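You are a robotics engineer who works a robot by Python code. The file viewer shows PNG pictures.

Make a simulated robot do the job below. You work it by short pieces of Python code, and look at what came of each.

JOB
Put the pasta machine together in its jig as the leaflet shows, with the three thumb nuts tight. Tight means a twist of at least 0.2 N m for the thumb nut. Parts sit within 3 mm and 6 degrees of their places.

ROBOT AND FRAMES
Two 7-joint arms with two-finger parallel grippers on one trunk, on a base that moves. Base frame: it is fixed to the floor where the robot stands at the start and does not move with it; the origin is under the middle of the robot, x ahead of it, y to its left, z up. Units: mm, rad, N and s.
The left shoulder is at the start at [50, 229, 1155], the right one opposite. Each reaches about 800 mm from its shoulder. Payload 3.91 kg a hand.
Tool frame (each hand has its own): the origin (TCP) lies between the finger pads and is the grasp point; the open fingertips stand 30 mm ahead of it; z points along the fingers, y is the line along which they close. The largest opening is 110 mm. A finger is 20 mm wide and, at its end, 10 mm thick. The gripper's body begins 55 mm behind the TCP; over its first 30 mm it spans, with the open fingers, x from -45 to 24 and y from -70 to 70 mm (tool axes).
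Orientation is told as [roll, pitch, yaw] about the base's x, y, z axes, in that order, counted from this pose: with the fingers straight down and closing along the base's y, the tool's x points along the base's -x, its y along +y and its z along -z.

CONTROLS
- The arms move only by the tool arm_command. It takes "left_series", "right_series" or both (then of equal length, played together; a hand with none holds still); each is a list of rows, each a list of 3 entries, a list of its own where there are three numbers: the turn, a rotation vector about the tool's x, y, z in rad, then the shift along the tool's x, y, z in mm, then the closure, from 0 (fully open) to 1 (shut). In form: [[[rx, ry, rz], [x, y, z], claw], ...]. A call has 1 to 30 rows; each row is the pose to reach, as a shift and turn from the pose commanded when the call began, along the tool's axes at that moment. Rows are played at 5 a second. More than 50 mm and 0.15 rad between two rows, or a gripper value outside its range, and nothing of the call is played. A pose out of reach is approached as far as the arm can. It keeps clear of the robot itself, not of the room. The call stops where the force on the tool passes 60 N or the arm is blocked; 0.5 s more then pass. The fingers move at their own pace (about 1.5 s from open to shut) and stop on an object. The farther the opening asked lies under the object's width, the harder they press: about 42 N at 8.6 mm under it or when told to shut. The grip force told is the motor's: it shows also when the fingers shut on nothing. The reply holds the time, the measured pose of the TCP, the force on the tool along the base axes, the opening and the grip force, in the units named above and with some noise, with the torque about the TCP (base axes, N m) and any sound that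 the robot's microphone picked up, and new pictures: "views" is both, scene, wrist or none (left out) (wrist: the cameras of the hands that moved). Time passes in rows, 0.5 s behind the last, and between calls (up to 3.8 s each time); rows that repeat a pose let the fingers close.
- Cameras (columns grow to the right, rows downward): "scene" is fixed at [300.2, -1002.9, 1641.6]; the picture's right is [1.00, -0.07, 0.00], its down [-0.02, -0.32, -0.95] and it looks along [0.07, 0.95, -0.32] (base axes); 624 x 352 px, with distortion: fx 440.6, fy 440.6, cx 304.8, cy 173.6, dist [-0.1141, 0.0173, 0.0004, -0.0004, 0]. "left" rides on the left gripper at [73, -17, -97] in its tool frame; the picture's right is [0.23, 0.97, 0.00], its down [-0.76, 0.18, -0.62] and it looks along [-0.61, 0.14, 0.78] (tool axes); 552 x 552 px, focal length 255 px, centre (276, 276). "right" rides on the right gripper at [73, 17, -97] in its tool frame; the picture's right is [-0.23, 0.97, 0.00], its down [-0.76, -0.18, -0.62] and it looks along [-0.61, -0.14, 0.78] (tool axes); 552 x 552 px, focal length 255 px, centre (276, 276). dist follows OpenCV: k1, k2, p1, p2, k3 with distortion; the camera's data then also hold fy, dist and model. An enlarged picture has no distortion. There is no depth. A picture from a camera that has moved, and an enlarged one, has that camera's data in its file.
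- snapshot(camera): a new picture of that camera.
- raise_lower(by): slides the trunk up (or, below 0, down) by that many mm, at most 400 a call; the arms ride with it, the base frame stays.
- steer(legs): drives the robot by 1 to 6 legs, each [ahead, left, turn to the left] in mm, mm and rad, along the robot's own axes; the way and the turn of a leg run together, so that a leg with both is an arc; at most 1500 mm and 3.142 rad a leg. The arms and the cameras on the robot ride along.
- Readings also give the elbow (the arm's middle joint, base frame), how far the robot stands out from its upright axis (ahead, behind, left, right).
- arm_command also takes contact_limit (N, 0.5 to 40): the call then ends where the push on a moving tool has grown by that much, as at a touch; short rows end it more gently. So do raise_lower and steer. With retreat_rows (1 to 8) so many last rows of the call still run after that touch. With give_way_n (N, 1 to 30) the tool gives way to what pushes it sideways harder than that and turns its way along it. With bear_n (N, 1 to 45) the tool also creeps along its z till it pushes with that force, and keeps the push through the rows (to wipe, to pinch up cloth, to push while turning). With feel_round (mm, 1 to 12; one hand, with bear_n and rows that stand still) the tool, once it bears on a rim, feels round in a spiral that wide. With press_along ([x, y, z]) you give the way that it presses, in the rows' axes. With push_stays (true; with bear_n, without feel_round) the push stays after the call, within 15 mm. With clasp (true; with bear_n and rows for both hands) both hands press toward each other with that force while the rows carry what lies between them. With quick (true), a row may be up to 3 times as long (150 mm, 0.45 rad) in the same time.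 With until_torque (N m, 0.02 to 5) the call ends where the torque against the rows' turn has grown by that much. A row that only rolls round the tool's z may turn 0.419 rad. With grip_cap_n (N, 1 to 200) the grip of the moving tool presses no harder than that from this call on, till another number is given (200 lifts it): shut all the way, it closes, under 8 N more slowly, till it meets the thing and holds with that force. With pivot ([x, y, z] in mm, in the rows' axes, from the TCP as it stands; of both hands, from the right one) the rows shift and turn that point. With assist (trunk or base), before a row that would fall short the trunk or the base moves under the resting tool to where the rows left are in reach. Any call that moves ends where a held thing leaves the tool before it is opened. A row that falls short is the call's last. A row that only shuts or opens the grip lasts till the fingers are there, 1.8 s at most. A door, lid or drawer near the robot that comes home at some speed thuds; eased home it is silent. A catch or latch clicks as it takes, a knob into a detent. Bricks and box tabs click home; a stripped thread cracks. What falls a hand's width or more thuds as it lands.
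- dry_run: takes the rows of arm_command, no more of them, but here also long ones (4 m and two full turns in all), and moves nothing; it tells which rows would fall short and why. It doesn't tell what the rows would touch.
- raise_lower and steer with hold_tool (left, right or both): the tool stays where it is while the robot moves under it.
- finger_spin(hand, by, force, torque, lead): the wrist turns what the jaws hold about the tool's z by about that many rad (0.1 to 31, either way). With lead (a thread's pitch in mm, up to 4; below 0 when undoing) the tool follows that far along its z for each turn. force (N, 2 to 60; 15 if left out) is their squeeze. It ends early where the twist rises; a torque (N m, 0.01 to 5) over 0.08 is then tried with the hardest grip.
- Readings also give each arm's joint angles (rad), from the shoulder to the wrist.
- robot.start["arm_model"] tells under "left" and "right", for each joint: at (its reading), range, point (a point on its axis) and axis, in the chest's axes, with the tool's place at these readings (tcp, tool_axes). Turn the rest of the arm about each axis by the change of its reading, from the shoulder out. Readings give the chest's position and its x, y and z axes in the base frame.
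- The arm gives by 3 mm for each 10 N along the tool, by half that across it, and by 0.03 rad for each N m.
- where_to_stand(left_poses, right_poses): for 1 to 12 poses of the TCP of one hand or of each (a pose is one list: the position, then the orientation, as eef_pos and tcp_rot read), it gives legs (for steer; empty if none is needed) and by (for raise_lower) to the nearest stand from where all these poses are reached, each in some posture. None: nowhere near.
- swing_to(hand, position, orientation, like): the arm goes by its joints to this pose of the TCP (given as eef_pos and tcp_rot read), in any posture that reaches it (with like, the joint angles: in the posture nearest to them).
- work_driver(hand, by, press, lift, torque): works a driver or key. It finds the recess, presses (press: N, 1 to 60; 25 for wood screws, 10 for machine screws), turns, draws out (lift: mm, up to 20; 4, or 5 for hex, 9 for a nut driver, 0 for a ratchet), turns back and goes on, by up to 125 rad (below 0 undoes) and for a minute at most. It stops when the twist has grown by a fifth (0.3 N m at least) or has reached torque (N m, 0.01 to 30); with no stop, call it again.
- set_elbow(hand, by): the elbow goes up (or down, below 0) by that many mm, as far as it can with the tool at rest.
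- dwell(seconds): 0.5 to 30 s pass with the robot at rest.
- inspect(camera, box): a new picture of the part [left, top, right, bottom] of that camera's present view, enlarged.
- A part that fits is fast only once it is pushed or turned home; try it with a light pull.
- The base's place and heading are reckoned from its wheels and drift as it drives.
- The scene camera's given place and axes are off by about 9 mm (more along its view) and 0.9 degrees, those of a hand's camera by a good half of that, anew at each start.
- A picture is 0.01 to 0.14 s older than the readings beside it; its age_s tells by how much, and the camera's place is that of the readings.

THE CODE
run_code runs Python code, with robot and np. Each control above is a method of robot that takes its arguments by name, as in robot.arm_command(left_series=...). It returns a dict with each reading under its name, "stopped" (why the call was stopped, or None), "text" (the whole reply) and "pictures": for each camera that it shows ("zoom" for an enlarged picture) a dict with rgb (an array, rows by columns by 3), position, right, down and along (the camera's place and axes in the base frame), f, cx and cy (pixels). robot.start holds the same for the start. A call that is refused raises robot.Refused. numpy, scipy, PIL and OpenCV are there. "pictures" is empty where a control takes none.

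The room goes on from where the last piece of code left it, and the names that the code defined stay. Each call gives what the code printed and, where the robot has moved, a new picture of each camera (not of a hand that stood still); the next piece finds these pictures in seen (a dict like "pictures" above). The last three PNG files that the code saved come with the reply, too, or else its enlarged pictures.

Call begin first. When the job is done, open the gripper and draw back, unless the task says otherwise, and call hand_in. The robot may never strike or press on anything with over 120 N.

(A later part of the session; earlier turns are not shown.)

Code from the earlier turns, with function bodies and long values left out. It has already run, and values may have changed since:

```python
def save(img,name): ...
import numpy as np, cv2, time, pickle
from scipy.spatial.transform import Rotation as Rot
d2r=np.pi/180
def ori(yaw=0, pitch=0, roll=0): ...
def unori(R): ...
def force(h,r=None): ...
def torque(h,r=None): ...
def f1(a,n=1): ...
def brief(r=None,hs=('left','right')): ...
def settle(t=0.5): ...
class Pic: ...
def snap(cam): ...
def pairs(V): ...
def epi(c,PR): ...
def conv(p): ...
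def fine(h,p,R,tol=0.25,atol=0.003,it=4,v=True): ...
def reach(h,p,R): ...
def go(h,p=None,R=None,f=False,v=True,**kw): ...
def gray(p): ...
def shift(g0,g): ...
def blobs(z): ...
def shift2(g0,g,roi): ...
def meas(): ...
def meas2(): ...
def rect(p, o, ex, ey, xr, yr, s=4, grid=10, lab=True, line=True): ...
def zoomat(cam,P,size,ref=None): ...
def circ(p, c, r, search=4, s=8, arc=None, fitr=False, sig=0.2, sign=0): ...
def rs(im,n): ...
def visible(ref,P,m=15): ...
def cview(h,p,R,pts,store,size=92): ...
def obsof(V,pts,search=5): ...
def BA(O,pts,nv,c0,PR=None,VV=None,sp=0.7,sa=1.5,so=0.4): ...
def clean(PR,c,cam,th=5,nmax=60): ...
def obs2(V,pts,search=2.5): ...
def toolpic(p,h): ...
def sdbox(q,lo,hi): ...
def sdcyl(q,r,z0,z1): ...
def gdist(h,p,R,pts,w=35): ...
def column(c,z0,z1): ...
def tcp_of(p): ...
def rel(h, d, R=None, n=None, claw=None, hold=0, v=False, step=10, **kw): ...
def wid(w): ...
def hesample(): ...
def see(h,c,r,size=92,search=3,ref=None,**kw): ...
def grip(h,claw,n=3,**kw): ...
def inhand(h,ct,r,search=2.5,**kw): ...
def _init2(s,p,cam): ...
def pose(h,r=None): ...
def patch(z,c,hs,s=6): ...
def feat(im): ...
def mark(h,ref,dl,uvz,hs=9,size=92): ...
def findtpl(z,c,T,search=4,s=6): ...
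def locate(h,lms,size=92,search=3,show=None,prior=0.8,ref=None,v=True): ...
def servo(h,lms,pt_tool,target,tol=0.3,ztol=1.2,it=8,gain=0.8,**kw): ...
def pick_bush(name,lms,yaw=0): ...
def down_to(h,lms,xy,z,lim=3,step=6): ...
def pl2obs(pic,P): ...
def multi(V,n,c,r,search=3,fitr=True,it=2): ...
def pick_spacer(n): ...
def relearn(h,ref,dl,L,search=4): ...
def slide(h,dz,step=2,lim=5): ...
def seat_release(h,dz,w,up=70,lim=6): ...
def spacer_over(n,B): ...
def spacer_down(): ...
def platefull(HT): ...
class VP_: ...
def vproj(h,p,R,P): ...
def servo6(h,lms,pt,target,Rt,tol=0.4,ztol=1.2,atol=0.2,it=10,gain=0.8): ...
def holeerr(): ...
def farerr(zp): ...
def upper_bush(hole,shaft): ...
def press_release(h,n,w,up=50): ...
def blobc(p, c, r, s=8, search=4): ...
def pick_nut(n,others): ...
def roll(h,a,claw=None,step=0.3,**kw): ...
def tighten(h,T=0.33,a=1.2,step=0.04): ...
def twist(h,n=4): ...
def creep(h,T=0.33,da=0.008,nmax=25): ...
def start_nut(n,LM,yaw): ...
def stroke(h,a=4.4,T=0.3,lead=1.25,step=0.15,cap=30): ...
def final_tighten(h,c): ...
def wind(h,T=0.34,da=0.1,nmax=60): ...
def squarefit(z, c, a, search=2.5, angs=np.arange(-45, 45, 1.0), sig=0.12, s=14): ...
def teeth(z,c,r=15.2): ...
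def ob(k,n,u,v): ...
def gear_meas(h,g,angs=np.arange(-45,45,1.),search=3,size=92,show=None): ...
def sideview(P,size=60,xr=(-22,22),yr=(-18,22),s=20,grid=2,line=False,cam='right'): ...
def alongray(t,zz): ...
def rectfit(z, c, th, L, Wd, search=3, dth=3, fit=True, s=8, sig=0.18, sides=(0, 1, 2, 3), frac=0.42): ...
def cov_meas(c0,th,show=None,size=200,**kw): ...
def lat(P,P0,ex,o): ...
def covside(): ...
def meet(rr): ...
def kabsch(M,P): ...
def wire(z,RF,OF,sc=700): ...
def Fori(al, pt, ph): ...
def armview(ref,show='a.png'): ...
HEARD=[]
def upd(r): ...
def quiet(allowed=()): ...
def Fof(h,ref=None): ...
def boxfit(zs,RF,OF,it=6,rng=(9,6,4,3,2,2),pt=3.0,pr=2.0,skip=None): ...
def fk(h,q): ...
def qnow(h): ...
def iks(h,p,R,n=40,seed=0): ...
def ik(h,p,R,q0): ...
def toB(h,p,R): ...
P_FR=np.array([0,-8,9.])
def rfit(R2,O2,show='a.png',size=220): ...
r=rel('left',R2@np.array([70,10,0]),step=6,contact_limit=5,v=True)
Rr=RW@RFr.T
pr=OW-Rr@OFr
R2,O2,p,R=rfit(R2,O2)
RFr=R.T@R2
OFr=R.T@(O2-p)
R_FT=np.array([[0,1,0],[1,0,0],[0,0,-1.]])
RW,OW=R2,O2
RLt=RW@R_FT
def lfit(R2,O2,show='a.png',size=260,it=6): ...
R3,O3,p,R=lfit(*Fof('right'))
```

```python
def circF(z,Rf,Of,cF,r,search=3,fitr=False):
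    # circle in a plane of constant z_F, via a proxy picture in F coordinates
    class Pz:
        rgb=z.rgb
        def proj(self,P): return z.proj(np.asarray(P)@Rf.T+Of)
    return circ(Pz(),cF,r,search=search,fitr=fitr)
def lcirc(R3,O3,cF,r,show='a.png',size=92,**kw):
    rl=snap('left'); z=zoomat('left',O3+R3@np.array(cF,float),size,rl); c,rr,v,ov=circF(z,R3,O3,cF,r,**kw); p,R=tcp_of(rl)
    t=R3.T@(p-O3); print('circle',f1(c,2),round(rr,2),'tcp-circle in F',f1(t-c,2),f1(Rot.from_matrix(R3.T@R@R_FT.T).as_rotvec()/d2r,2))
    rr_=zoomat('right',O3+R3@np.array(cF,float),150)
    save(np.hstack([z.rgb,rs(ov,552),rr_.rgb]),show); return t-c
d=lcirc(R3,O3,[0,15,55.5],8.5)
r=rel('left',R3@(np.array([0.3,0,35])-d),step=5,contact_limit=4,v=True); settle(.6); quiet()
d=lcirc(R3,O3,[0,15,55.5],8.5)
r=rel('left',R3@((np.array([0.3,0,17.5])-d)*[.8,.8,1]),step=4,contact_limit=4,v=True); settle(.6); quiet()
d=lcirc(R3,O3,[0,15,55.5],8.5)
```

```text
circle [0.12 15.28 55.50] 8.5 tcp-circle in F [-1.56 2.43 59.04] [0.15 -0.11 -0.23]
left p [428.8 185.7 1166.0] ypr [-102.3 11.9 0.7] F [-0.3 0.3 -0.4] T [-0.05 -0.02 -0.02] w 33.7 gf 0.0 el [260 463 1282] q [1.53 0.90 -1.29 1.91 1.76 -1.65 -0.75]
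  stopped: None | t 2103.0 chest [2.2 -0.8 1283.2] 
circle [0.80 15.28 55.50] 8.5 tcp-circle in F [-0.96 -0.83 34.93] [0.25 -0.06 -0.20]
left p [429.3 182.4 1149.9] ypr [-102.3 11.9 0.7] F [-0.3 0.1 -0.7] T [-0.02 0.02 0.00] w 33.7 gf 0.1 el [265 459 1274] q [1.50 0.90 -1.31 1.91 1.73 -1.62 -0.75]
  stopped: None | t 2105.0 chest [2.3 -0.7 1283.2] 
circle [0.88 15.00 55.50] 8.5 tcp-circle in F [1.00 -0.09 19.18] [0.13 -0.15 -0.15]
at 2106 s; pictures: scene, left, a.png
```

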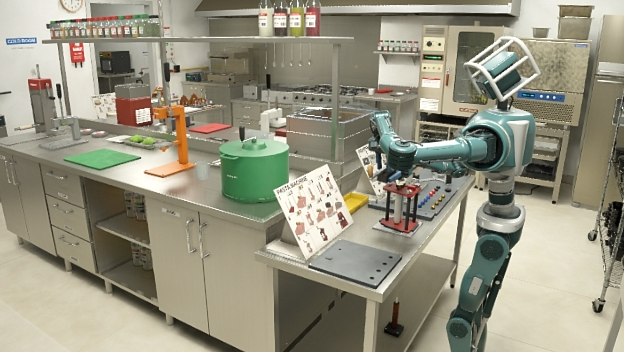

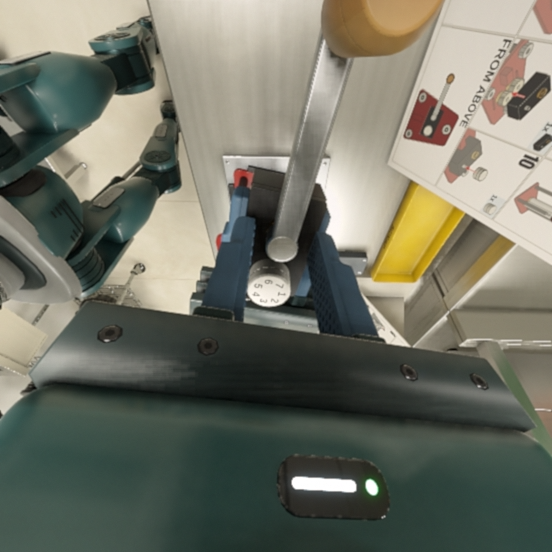

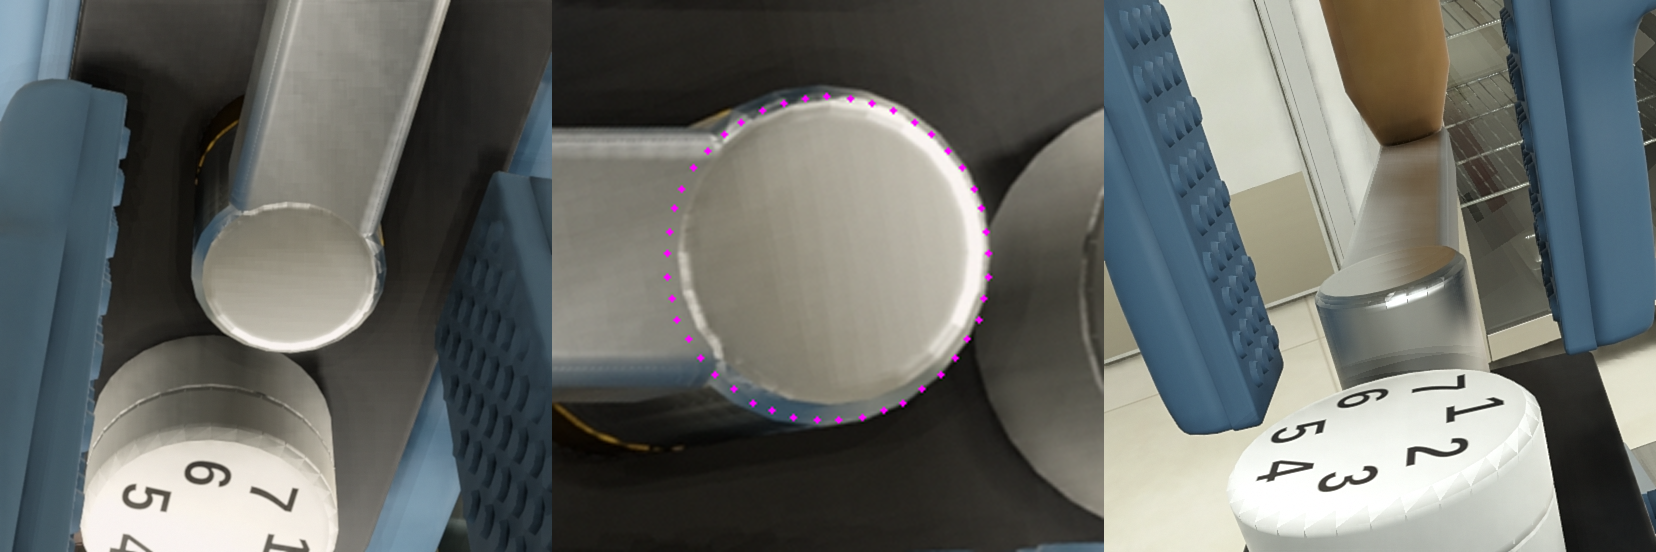

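```python
rel('left',R3@np.array([-0.6,0,-1.5]),n=3,hold=1); settle(.5)
d=lcirc(R3,O3,[0.5,15,55.5],8.5)
r=grip('left',1.0,n=10,grip_cap_n=42); brief(r,['right']); quiet()
def pull(h,axis,fmax=26,step=1.5,n=24):
    p0=pose(h)[0]; q0=pose('right')[0]; F0=force(h)
    for k in range(n):
        r=rel(h,axis*step,n=2,hold=1); F=force(h)-F0
        print(k,'moved',round((pose(h)[0]-p0)@axis,1),'right',round((pose('right')[0]-q0)@axis,1),'F',f1(F),'along',round(F@axis,1),'T',f1(torque(h),2),HEARD)
        if HEARD or r['stopped'] or -F@axis>fmax: break
pull('left',R3[:,2])
save(zoomat('right',O3+R3@np.array([0,15,50.]),200).rgb,'a.png')
```

```text
circle [1.62 15.44 55.50] 8.5 tcp-circle in F [-0.32 -0.93 17.12] [0.20 -0.05 -0.20]
left p [427.3 181.4 1149.3] ypr [-102.1 11.9 0.9] F [1.7 -0.2 -0.1] T [0.01 -0.08 0.02] w 16.7 gf 42.3 el [261 459 1275] q [1.49 0.90 -1.31 1.92 1.73 -1.62 -0.75]
  stopped: None | t 2109.6 chest [2.3 -0.7 1283.2] 
right p [421.5 148.9 1088.5] ypr [-98.5 -77.7 3.5] F [-1.5 0.3 -1.2] T [-0.07 -0.02 0.02] w 45.3 gf 40.0 el [241 -285 1042] q [0.63 0.24 -0.99 1.79 -2.01 0.60 -0.44]
  stopped: None | t 2109.6 chest [2.3 -0.7 1283.2] 
0 moved 1.1 right 0.3 F [-0.8 -1.5 -3.9] along -4.1 T [0.04 -0.10 0.05] []
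1 moved 1.5 right 0.5 F [0.9 -2.7 -5.2] along -5.6 T [-0.01 -0.07 0.05] []
2 moved 1.5 right 2.4 F [-0.1 -4.8 -5.2] along -6.1 T [0.03 -0.10 0.04] []
  EXTRA {'heard': 'pop'}
3 moved 6.8 right -0.3 F [-1.1 -1.6 -1.1] along -1.5 T [-0.09 -0.03 0.01] ['pop']
at 2112 s; pictures: scene, left, a.png
```

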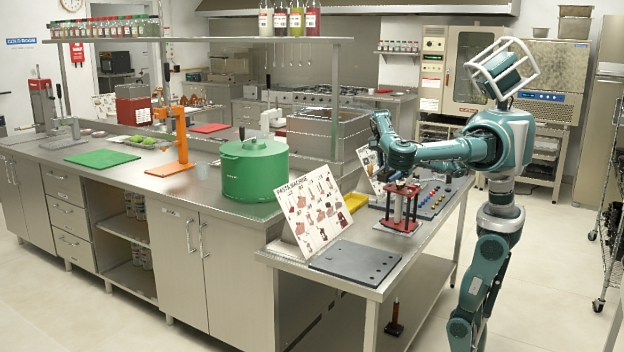

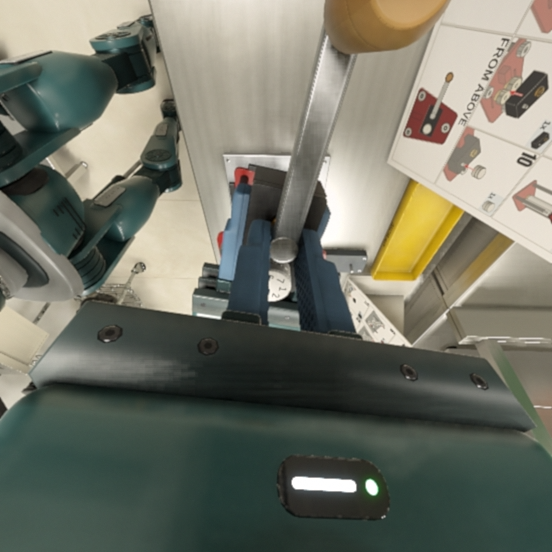

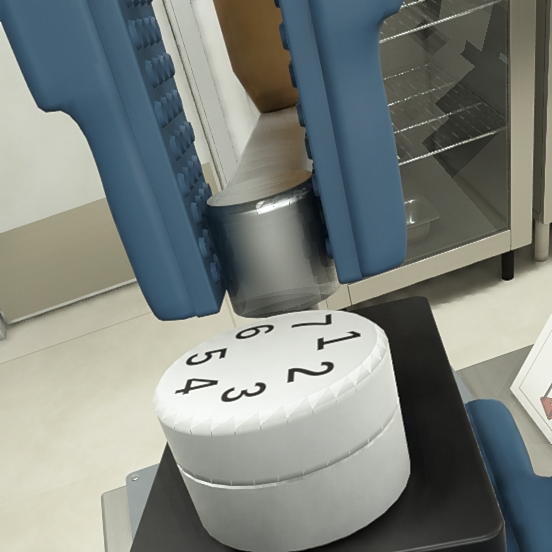

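```python
HEARD.clear()
r=rel('left',R3[:,2]*40,step=3,contact_limit=6,v=True); settle(.6); quiet()
rr=zoomat('right',O3+R3@np.array([0,15,85.]),220)
go('left',[450,330,1150],ori(-90),step=25,v=False)
go('left',[500,350,1000],ori(-90),step=25,v=False)
go('left',[525.7,352.7,925],ori(-90),step=20); settle(1.0); quiet()
ref=snap('left'); p,R=tcp_of(ref)
mh=see('left',p+R@np.array([0.5,-0.3,17.0]),8.5,ref=ref); print('hub',f1(R.T@mh['d'],2))
za=zoomat('left',p+R@np.array([35,0,17.]),260,ref)
b=rect(za,mh['c'],[0,-1,0],[1,0,0],(-95,15),(-15,15),s=10,grid=5,line=True)
save(b,'b.png')
save(np.hstack([rr.rgb,za.rgb]),'a.png')
```

```text
left p [430.0 193.3 1193.2] ypr [-102.4 12.0 0.7] F [-0.7 0.6 0.4] T [-0.01 0.03 -0.04] w 16.7 gf 41.7 el [261 463 1287] q [1.56 0.90 -1.25 1.87 1.80 -1.71 -0.76]
  stopped: None | t 2115.6 chest [2.3 -0.7 1283.2] 
left p [528.5 352.6 923.3] ypr [-90.4 -0.2 -0.1] F [-0.8 -0.1 0.3] T [-0.08 0.01 0.01] w 16.7 gf 41.9 el [255 450 1200] q [1.17 0.85 -1.48 1.24 1.38 -1.29 -1.17]
  stopped: None | t 2121.2 chest [3.2 -0.1 1282.9] 
hub [1.06 -0.70 17.00]
at 2122 s; pictures: scene, left, b.png, a.png
```

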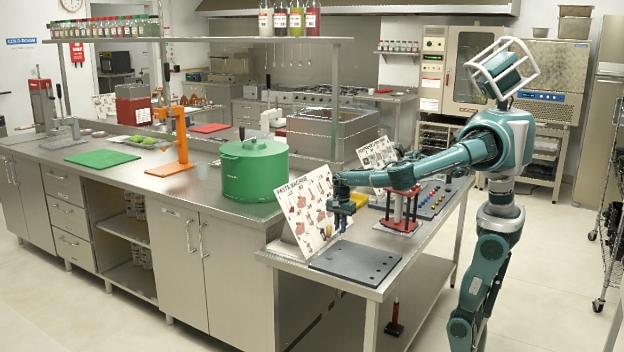

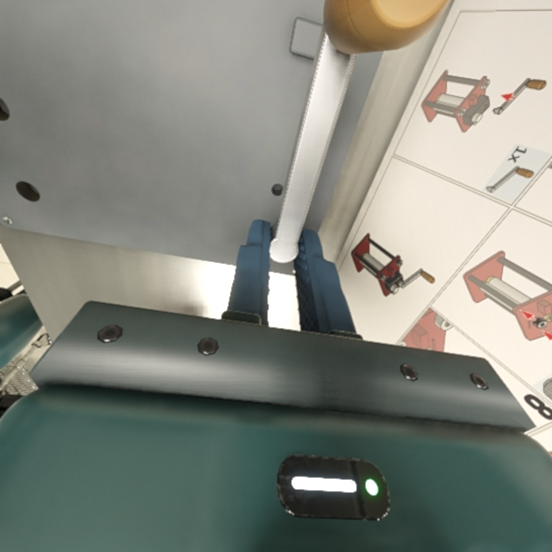

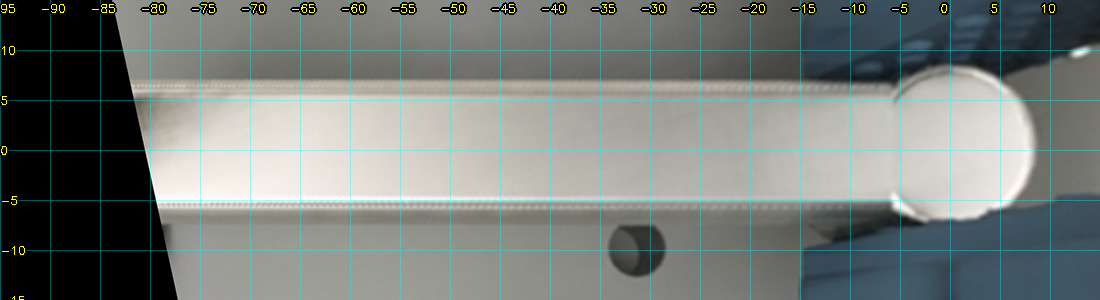

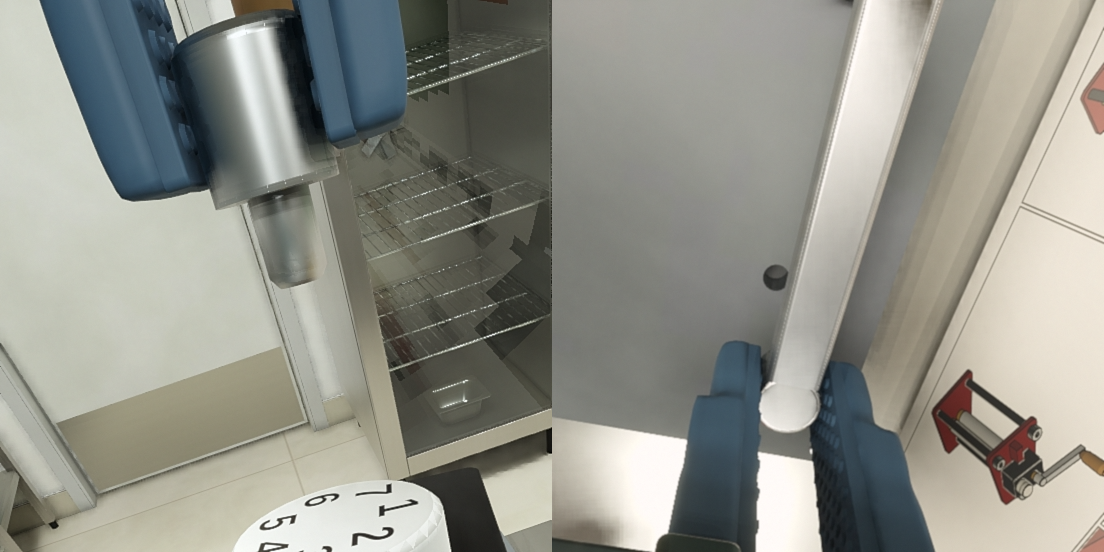

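```python
PEG=np.array([0.9,-0.35,17.0+26.5])
m=see('left',[525.7,352.7,815.8],5.0,size=60,search=4,ref=ref,fitr=True); HOLE=m['c']; print(f1(HOLE,2),m['r'])
save(np.hstack([rs(m['ov'],400),rs(ref.rgb,400)]),'b.png')
d=HOLE+[0,0,35]-(m['p']+m['R']@PEG)
rel('left',d,R=ori(-90)@m['R'].T,step=6,contact_limit=4); settle(.6)
ref2=snap('left'); p,R=tcp_of(ref2); print(f1(p+R@PEG-HOLE,2))
rel('left',HOLE+[0,0,3]-(p+R@PEG),step=5,contact_limit=4); settle(.6)
ref2=snap('left'); p,R=tcp_of(ref2); print(f1(p+R@PEG-HOLE,2))
save(rect(ref2,[525.7,352.7,815.8],[0,-1,0],[1,0,0],(-130,110),(-130,80),s=3.5,grid=20,line=False),'a.png')
save(rect(ref,[525.7,352.7,815.8],[0,-1,0],[1,0,0],(-130,110),(-130,80),s=3.5,grid=20,line=False),'c.png')
```

```text
[524.26 352.98 815.80] 5.1499999999999995
[1.94 -0.32 32.97]
[-1.12 0.11 3.43]
at 2127 s; pictures: scene, left, b.png, a.png, c.png
```

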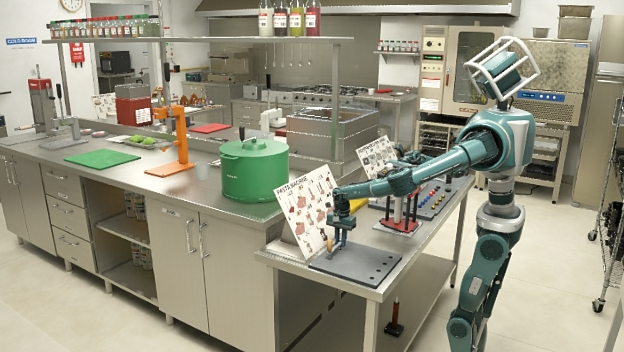

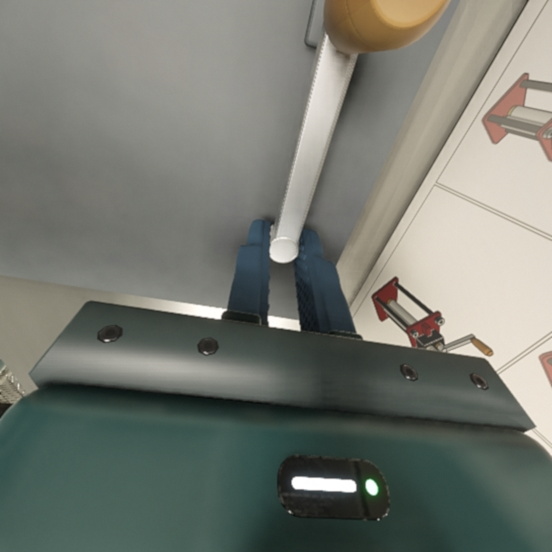

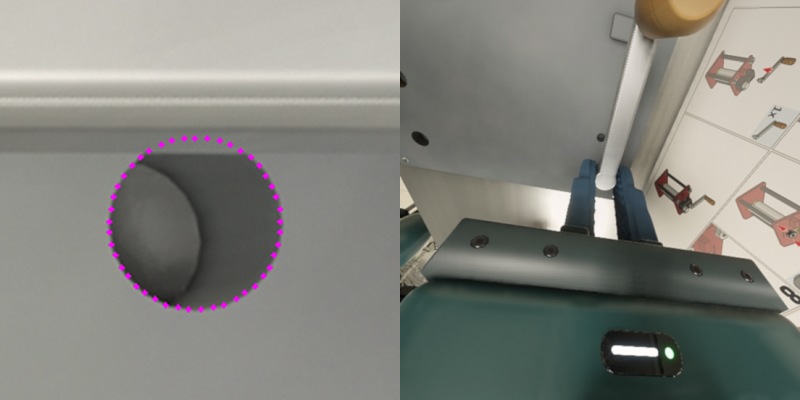

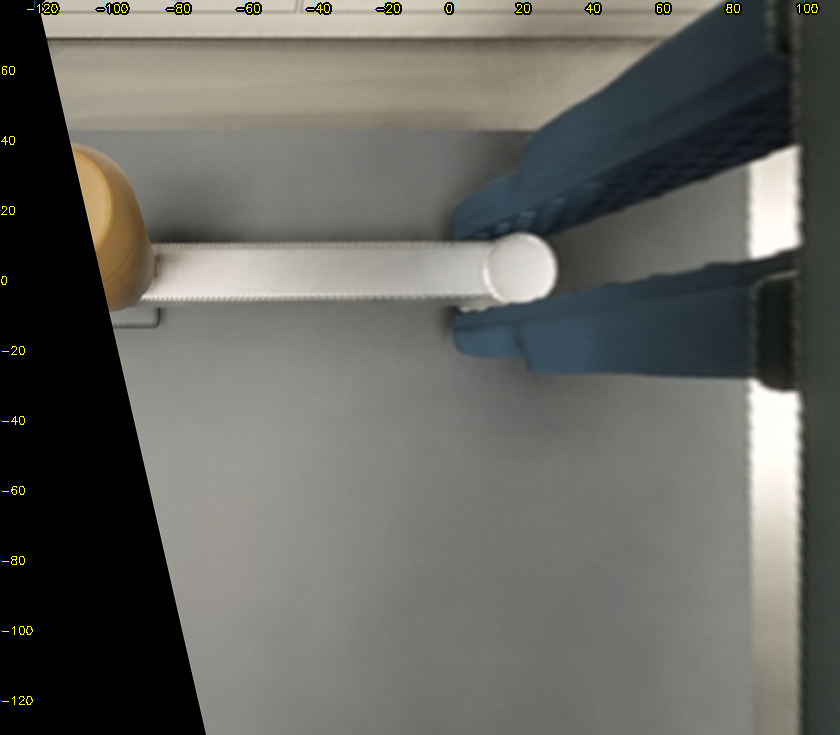

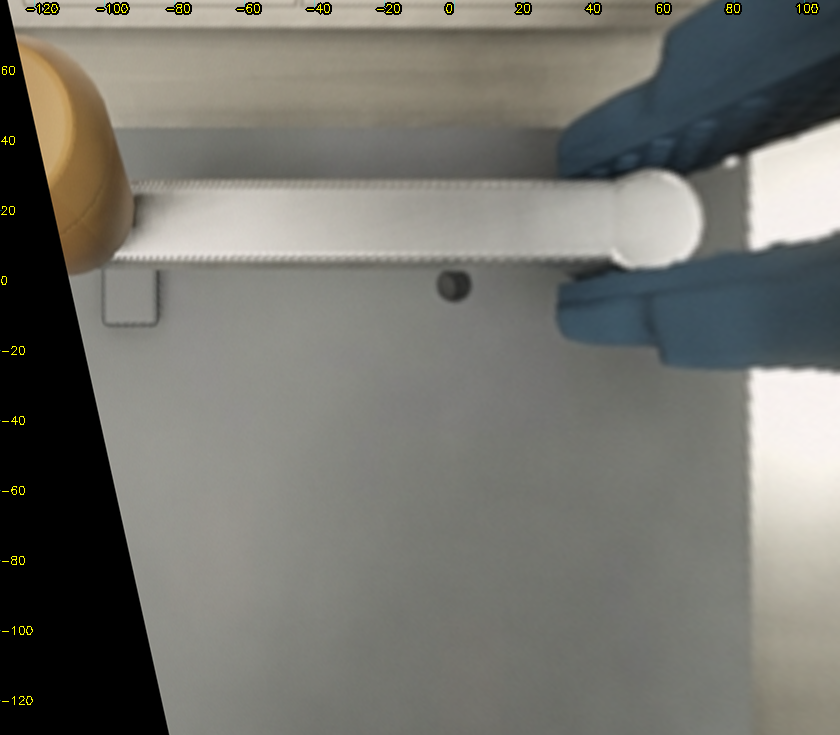

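```python
r=rel('left',[0.8,0,-7],n=6,contact_limit=4,v=True); settle(.5)
p,R=tcp_of(snap('left')); print(f1(p+R@PEG-HOLE,2),force('left'))
if not r['stopped'] and force('left')[2]<2:
    r=rel('left',[0,0,-9],n=8,contact_limit=3,v=True); settle(.5)
    p,R=tcp_of(snap('left')); print(f1(p+R@PEG-HOLE,2),force('left'))
print(HEARD)
```

```text
left p [526.6 353.5 855.6] ypr [-89.7 -0.1 -0.2] F [0.7 0.4 -0.9] T [-0.05 0.03 0.01] w 16.7 gf 42.5 el [260 427 1168] q [1.06 0.76 -1.48 1.08 1.36 -1.17 -1.22]
  stopped: None | t 2128.5 chest [3.1 -0.2 1282.9] 
[2.60 2.11 -2.38] [ 0.325  0.203 -0.33 ]
left p [525.6 352.7 849.1] ypr [-89.8 -0.3 -0.1] F [-0.4 0.3 0.4] T [-0.05 0.03 -0.02] w 16.7 gf 42.3 el [262 424 1168] q [1.04 0.75 -1.48 1.07 1.35 -1.15 -1.22]
  stopped: stopped in row 8 (left hand): the force on the tool changed by as much as was asked; the commanded pose now lies on the row's line, as far along as the tool got | t 2131.3 chest [3.0 -0.3 1282.9] {'stopped in row 8 (left hand)': "the force on the tool changed by as much as was asked; the commanded pose now lies on the row's line, as far along as the tool got"}
[0.77 -0.69 -8.22] [ 0.093  0.076 -0.32 ]
[]
at 2132 s; pictures: scene, left
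```

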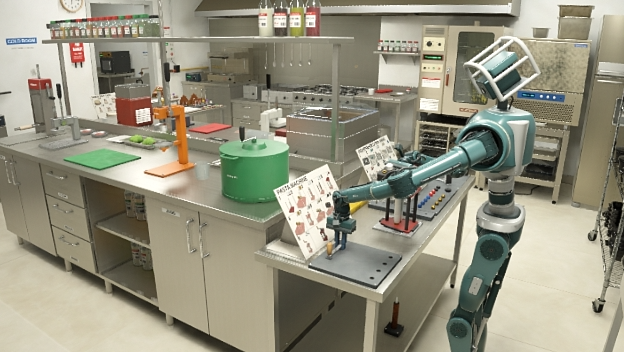

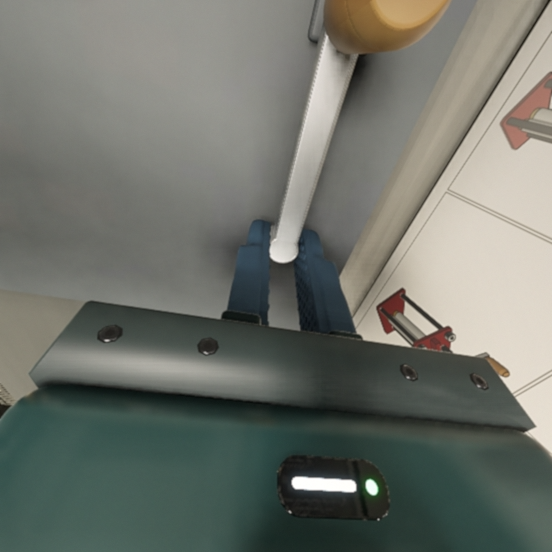

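```python
r=rel('left',[0,0,-2],n=3,contact_limit=4,v=True)
grip('left',wid(32),n=4)
r=rel('left',[0,0,70],step=6,contact_limit=5,v=True); settle(.5); quiet()
m=see('left',[525.7,352.7,830.2],8.45); print('hub',f1(m['c'],2))
save(np.hstack([snap('left').rgb,rs(m['ov'],552)]),'b.png')
go('left',[480,340,1100],ori(-95),step=35,claw=wid(44),v=False)
RW,OW=Fof('right'); RLt=RW@R_FT
go('left',OW+RW@np.array([0,60,140.]),RLt,step=25,v=False)
go('left',OW+RW@np.array([0,-21,112.]),RLt,step=12,contact_limit=5); settle(1.0); quiet()
R3,O3,p,R=lfit(*Fof('right'))
d=lcirc(R3,O3,[0,-21,50.3],14.05,show='c.png')
```

```text
left p [525.3 352.0 847.7] ypr [-89.9 -0.1 0.2] F [-0.6 -0.1 0.8] T [-0.00 0.05 0.01] w 16.7 gf 41.9 el [261 428 1166] q [1.04 0.75 -1.48 1.07 1.35 -1.15 -1.22]
  stopped: stopped in row 3 (left hand): the force on the tool changed by as much as was asked; the commanded pose now lies on the row's line, as far along as the tool got | t 2133.3 chest [3.0 -0.3 1282.9] {'stopped in row 3 (left hand)': "the force on the tool changed by as much as was asked; the commanded pose now lies on the row's line, as far along as the tool got"}
left p [525.8 352.9 850.4] ypr [-89.9 -0.1 0.2] F [0.1 0.1 0.1] T [0.00 0.01 -0.01] w 31.4 gf 0.1 el [261 426 1164] q [1.04 0.75 -1.48 1.07 1.35 -1.15 -1.22]
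  stopped: None | t 2134.4 chest [3.0 -0.2 1282.9] 
left p [525.4 352.2 918.0] ypr [-89.8 -0.1 0.2] F [-0.2 -0.1 0.8] T [-0.02 -0.03 0.00] w 31.4 gf 0.2 el [248 452 1191] q [1.14 0.85 -1.44 1.26 1.35 -1.29 -1.15]
  stopped: None | t 2138.0 chest [3.0 -0.2 1282.9] 
hub [525.18 351.62 830.20]
left p [420.6 153.7 1195.9] ypr [-102.4 12.0 0.4] F [-0.4 -0.3 0.3] T [0.01 -0.00 -0.03] w 43.5 gf 0.1 el [281 441 1288] q [1.55 0.80 -1.22 1.90 1.79 -1.72 -0.64]
  stopped: None | t 2146.0 chest [2.2 0.1 1283.7] 
boxfit d [0.08 -1.14 1.69 0.02 -0.02 0.02] n 74 rms px 0.4
left tcp in F [-1.13 -24.39 110.94] [-0.37 0.13 -0.22]
circle [0.16 -22.24 50.30] 14.05 tcp-circle in F [-1.29 -2.15 60.64] [-0.37 0.13 -0.22]
at 2147 s; pictures: scene, left, b.png, a.png, c.png
```

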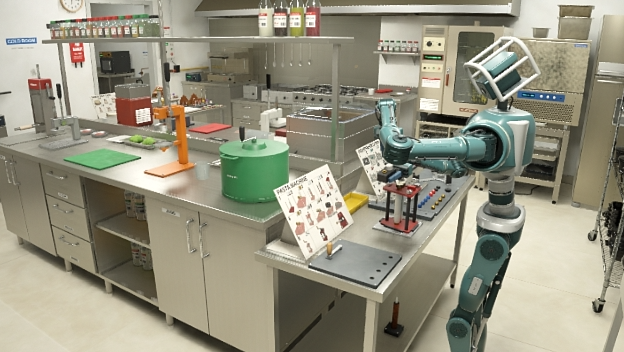

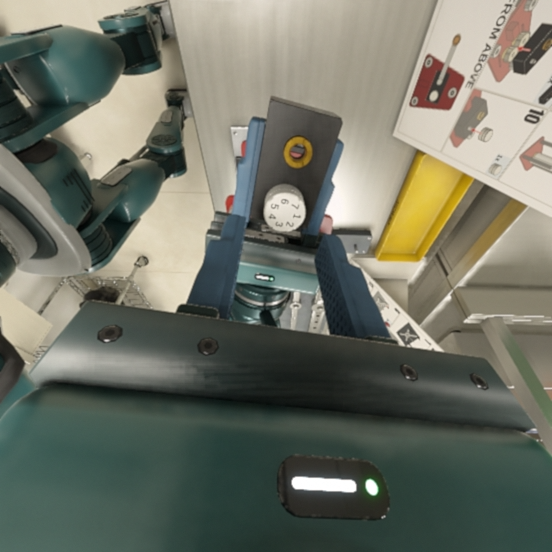

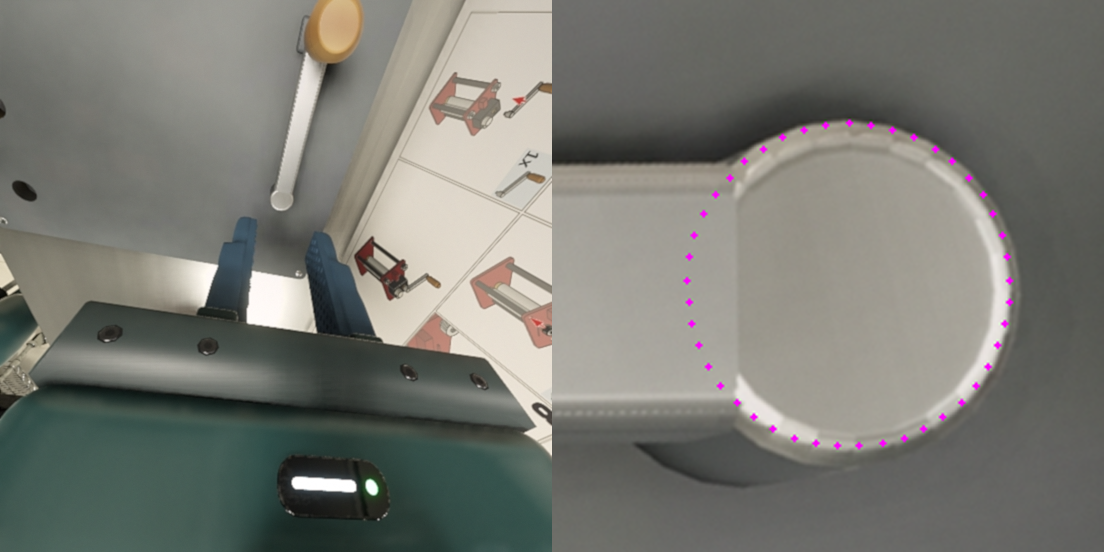

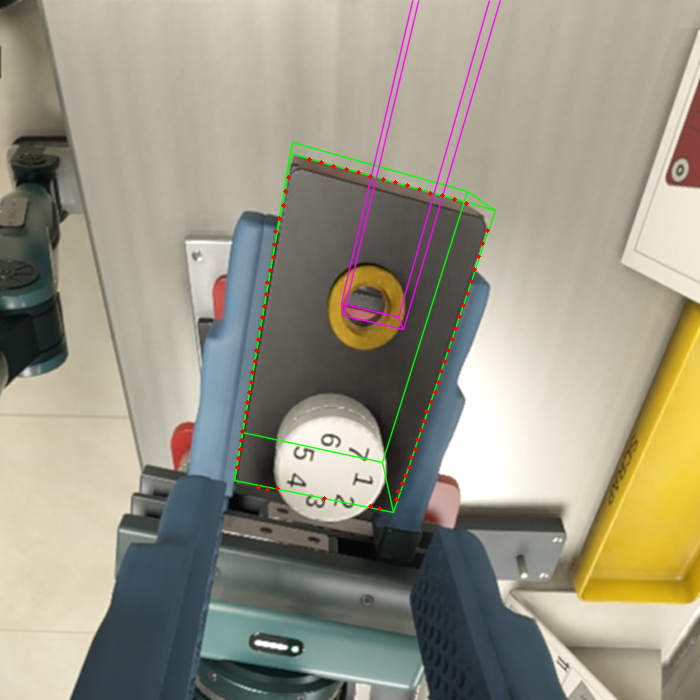

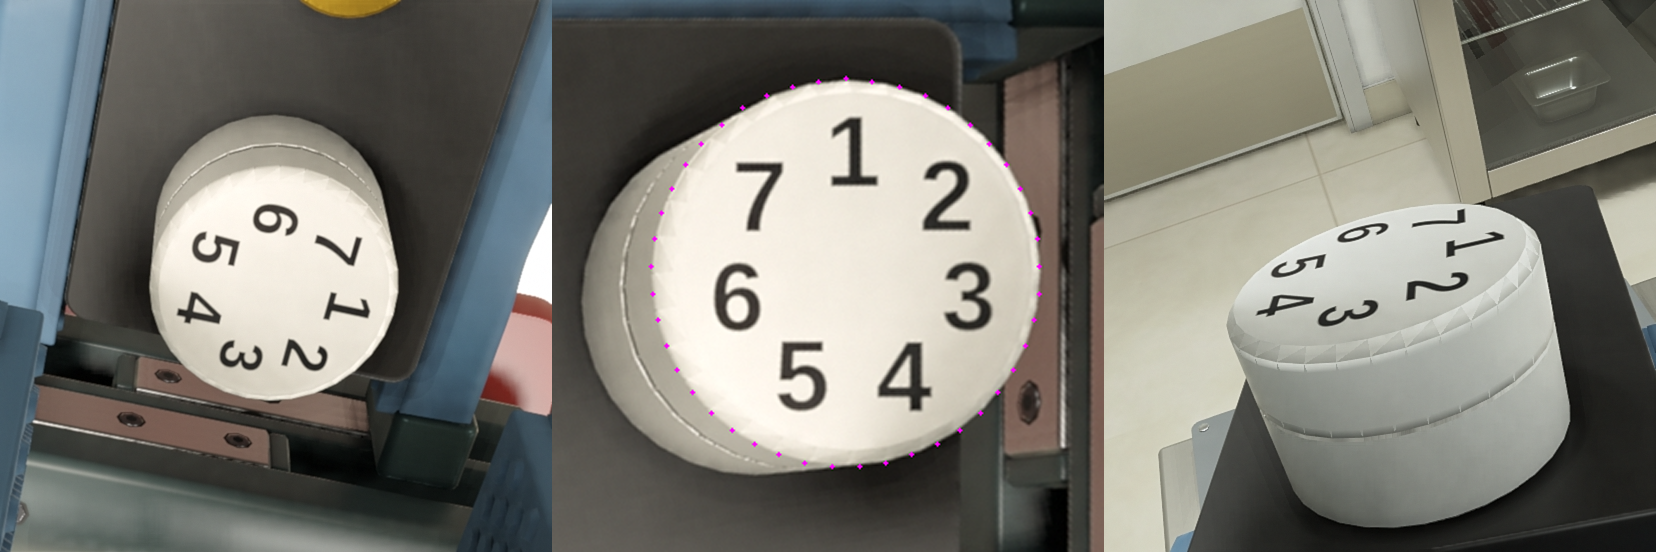

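```python
r=rel('left',R3@(np.array([0.3,0,35])-d),step=5,contact_limit=4,v=True); settle(.6); quiet()
d=lcirc(R3,O3,[0,-22,50.3],14.05)
r=rel('left',R3@((np.array([0.3,0,18.0])-d)*[.8,.8,1]),step=4,contact_limit=4,v=True); settle(.6); quiet()
d=lcirc(R3,O3,[0,-22,50.3],14.05)
e=np.array([0.3,0,18.0])-d
if np.abs(e).max()>0.9:
    rel('left',R3@(e*.75),n=3,hold=1); settle(.5); d=lcirc(R3,O3,[0,-22,50.3],14.05)
```

```text
left p [422.4 151.0 1167.8] ypr [-102.4 12.0 0.4] F [0.4 0.5 -0.3] T [0.01 -0.01 -0.01] w 43.5 gf 0.0 el [281 437 1273] q [1.50 0.81 -1.25 1.92 1.74 -1.68 -0.65]
  stopped: None | t 2148.6 chest [2.2 0.1 1283.7] 
circle [0.84 -21.88 50.30] 14.05 tcp-circle in F [-0.31 0.38 33.74] [-0.35 0.05 -0.10]
left p [422.0 147.9 1153.6] ypr [-102.4 12.0 0.5] F [0.7 -1.1 -0.6] T [-0.00 -0.03 0.00] w 43.5 gf 0.1 el [281 439 1269] q [1.47 0.80 -1.26 1.93 1.71 -1.65 -0.65]
  stopped: None | t 2150.5 chest [2.3 0.1 1283.7] 
circle [0.88 -23.00 50.30] 14.05 tcp-circle in F [0.47 0.45 19.28] [-0.39 0.10 -0.20]
circle [0.84 -23.04 50.30] 14.05 tcp-circle in F [0.52 0.48 19.37] [-0.38 0.10 -0.20]
at 2153 s; pictures: scene, left, a.png
```

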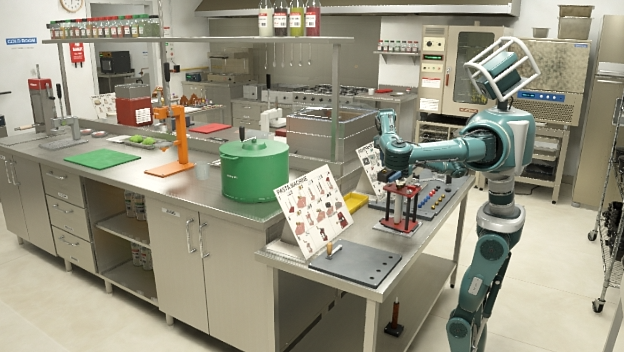

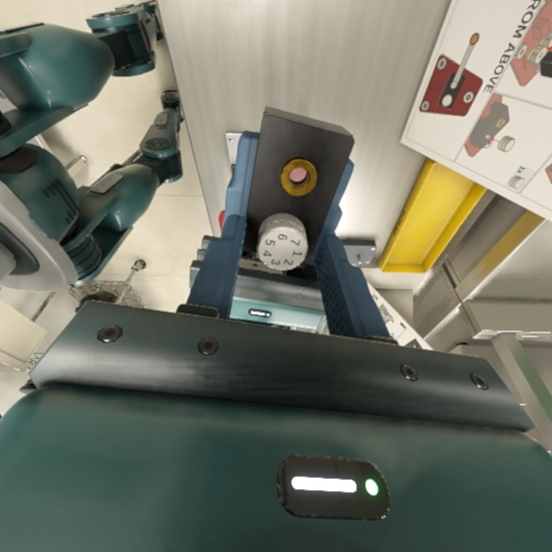

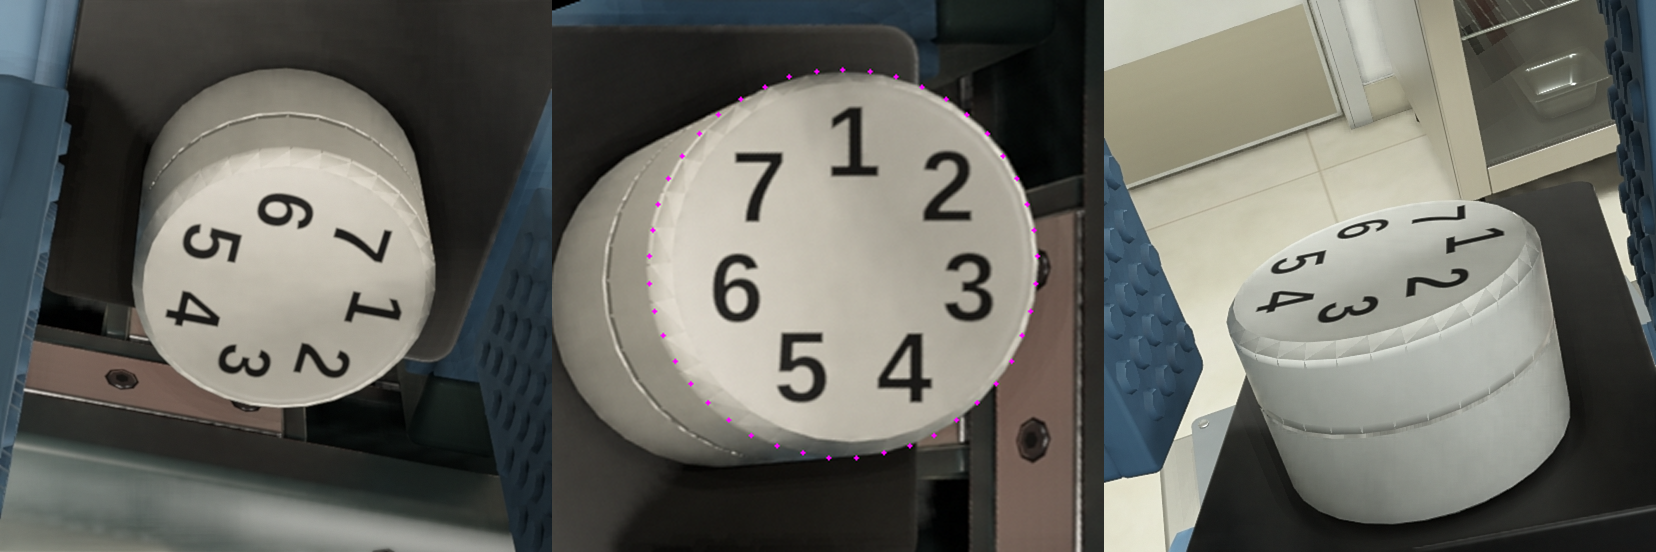

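```python
r=grip('left',1.0,n=10,grip_cap_n=35); brief(r,['right']); quiet()
pull('left',R3[:,2],fmax=20)
if HEARD==['pop']:
    HEARD.clear()
    r=rel('left',R3[:,2]*40,step=3,contact_limit=6,v=True); settle(.6); quiet()
save(snap('right').rgb,'a.png')
```

```text
left p [421.9 148.1 1153.6] ypr [-102.3 11.8 0.5] F [0.1 0.1 0.0] T [-0.04 -0.00 0.00] w 27.0 gf 32.2 el [281 439 1269] q [1.47 0.80 -1.26 1.93 1.71 -1.65 -0.65]
  stopped: None | t 2155.3 chest [2.2 0.1 1283.7] 
right p [421.8 148.9 1088.3] ypr [-99.1 -77.8 3.2] F [0.0 -0.0 -0.5] T [0.02 0.03 0.03] w 45.3 gf 40.2 el [243 -290 1043] q [0.63 0.24 -0.99 1.79 -2.01 0.60 -0.44]
  stopped: None | t 2155.3 chest [2.2 0.1 1283.7] 
0 moved 0.5 right -0.3 F [0.1 0.7 -1.7] along -1.6 T [0.06 0.01 -0.03] []
1 moved 1.4 right 2.4 F [1.0 0.4 -4.5] along -4.3 T [0.02 -0.06 0.02] []
2 moved 2.3 right 1.2 F [0.0 0.4 -5.5] along -5.3 T [0.03 -0.05 0.00] []
  EXTRA {'heard': 'pop'}
3 moved 5.0 right -0.4 F [-0.6 0.8 -0.7] along -0.6 T [0.05 0.00 0.05] ['pop']
left p [423.5 155.4 1197.4] ypr [-102.3 11.9 0.3] F [0.2 1.2 -0.3] T [0.02 -0.02 -0.01] w 27.0 gf 32.9 el [281 439 1288] q [1.56 0.80 -1.23 1.89 1.80 -1.72 -0.65]
  stopped: None | t 2161.7 chest [1.8 0.7 1282.6]
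at 2162 s; pictures: scene, left, a.png
```

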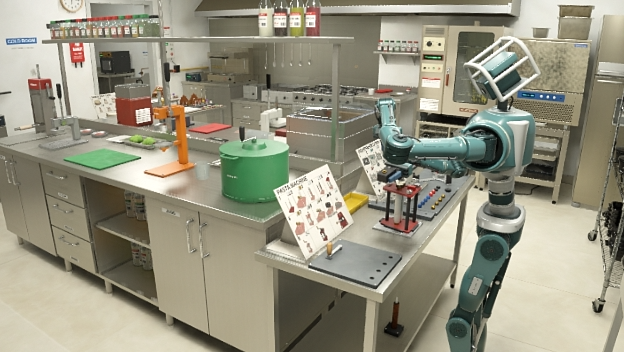

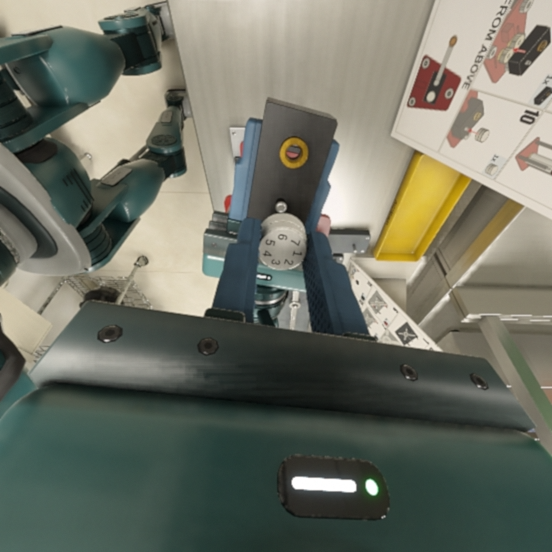

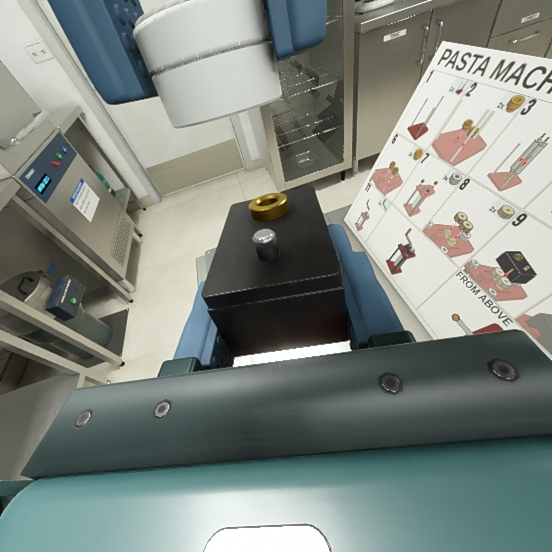

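```python
go('left',[425,300,1150],ori(-95),step=25,v=False)
go('left',[420,370,1000],ori(-90),step=30,v=False)
go('left',[420,370,868],ori(-90),step=20,v=False); settle(.6); quiet()
p,R=pose('left')
r=rel('left',[0,0,-22],R=ori(-90)@R.T,step=3,contact_limit=3,v=True); settle(.5); print(force('left'))
if r['stopped'] or force('left')[2]>1.5:
    grip('left',wid(42),n=4)
    r=rel('left',[0,0,55],step=6,contact_limit=5,v=True); settle(.5); quiet()
    m=see('left',[420,370,832.2],14.05); KN=m['c']; print('knob',f1(KN,2)); save(np.hstack([m['z'].rgb,rs(m['ov'],552)]),'b.png')
```

```text
left p [416.6 369.9 852.5] ypr [-90.1 -0.2 -0.2] F [-0.9 0.2 1.3] T [-0.01 0.01 0.02] w 27.0 gf 32.8 el [187 493 1192] q [0.96 1.09 -1.54 1.58 1.26 -1.07 -1.00]
  stopped: stopped in row 8 (left hand): the force on the tool changed by as much as was asked; the commanded pose now lies on the row's line, as far along as the tool got | t 2170.6 chest [2.4 0.9 1284.1] {'stopped in row 8 (left hand)': "the force on the tool changed by as much as was asked; the commanded pose now lies on the row's line, as far along as the tool got"}
[-0.196  0.033  0.06 ]
left p [416.8 369.1 854.1] ypr [-90.1 -0.2 -0.2] F [-0.1 -0.1 0.2] T [-0.02 -0.01 0.02] w 41.9 gf 0.0 el [187 493 1192] q [0.96 1.09 -1.54 1.58 1.26 -1.08 -1.00]
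  stopped: None | t 2172.6 chest [2.4 1.0 1284.1] 
left p [416.0 370.5 907.3] ypr [-90.1 -0.2 -0.2] F [0.4 -0.8 -0.3] T [-0.03 0.00 0.02] w 41.9 gf 0.0 el [172 508 1216] q [1.03 1.17 -1.49 1.71 1.29 -1.20 -0.98]
  stopped: None | t 2175.2 chest [2.4 0.9 1284.1] 
knob [416.80 368.00 832.20]
at 2176 s; pictures: scene, left, b.png
```

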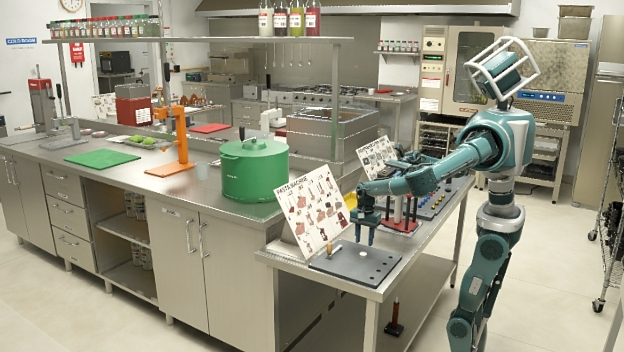

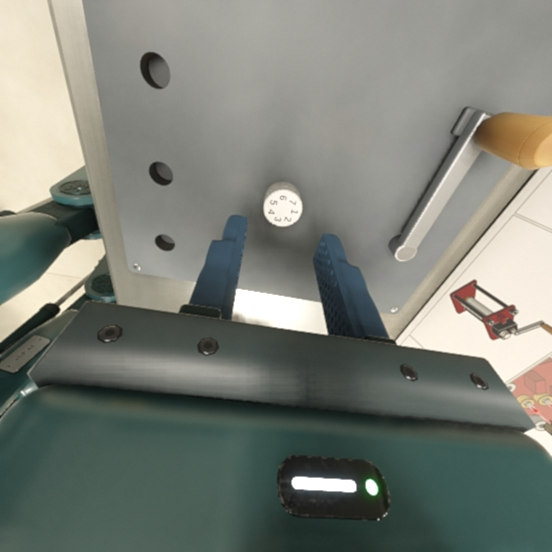

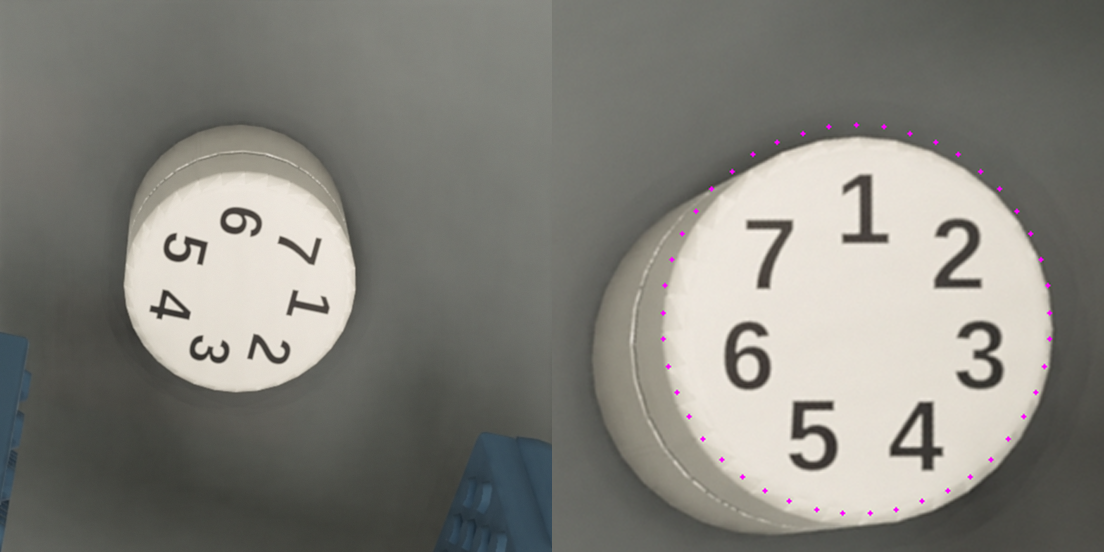

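```python
KN=np.array([416.0,368.0,832.2])
go('left',[425,330,1120],ori(-95),step=35,claw=wid(62),v=False)
RW,OW=Fof('right'); RLt=RW@R_FT
go('left',OW+RW@np.array([0,60,130.]),RLt,step=25,v=False)
go('left',OW+RW@np.array([0,0,95.]),RLt,step=12,contact_limit=5); settle(1.0); quiet()
def lrect(R3,O3,show='a.png',size=220):
    rl=snap('left'); z=zoomat('left',O3+R3@np.array([0,0,33.7]),size,rl)
    class Pz:
        rgb=z.rgb
        def proj(self,P): return z.proj(np.asarray(P)@R3.T+O3)
    c,t,L,Wd,ov=rectfit(Pz(),[0,0,33.7],90,75.6,45.8,search=3.5,dth=2); p,R=tcp_of(rl); tt=R3.T@(p-O3)
    print('rect',f1(c,2),round(t,2),round(L,2),round(Wd,2),'tcp-centre in F',f1(tt-c,2),f1(Rot.from_matrix(R3.T@R@R_FT.T).as_rotvec()/d2r,2))
    save(np.hstack([rs(ov,552),zoomat('right',O3+R3@np.array([0,0,35.]),260).rgb]),show); return tt-c
R3,O3=Fof('right'); O3=O3+R3@np.array([0,-1.5,0.7])
d=lrect(R3,O3)
r=rel('left',R3@(np.array([0.3,0,36])-d),step=5,contact_limit=4,v=True); settle(.6); quiet()
d=lrect(R3,O3)
r=rel('left',R3@((np.array([0.3,0,20.0])-d)*[.8,.8,1]),step=3,contact_limit=3,v=True); settle(.6); quiet()
d=lrect(R3,O3)
```

```text
left p [426.1 172.7 1173.2] ypr [-102.0 11.5 0.5] F [-0.5 -0.4 0.0] T [0.01 0.01 0.02] w 61.8 gf 0.0 el [271 450 1272] q [1.49 0.85 -1.23 1.91 1.75 -1.70 -0.70]
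  stopped: None | t 2182.3 chest [2.4 1.0 1284.1] 
rect [-0.25 -1.94 33.70] 90.0 74.9 45.8 tcp-centre in F [-0.35 -0.16 59.98] [0.17 -0.01 0.08]
left p [425.5 167.1 1147.2] ypr [-102.0 11.6 0.5] F [0.8 -0.9 -0.3] T [0.01 -0.01 0.06] w 61.8 gf 0.0 el [273 447 1259] q [1.44 0.85 -1.25 1.92 1.70 -1.66 -0.70]
  stopped: None | t 2184.7 chest [2.4 1.0 1284.1] 
rect [0.94 -2.25 33.70] 90.2 77.0 45.9 tcp-centre in F [0.64 0.90 35.60] [-0.02 0.03 0.12]
left p [426.2 163.7 1134.1] ypr [-102.0 11.5 0.5] F [-0.6 0.1 0.4] T [-0.02 0.05 0.02] w 61.8 gf 0.0 el [270 447 1254] q [1.42 0.84 -1.26 1.93 1.67 -1.63 -0.69]
  stopped: None | t 2187.2 chest [2.4 1.0 1284.1] 
rect [-0.31 -1.94 33.70] 90.2 75.8 45.6 tcp-centre in F [0.88 -0.74 19.83] [0.09 0.05 0.15]
at 2188 s; pictures: scene, left, a.png
```

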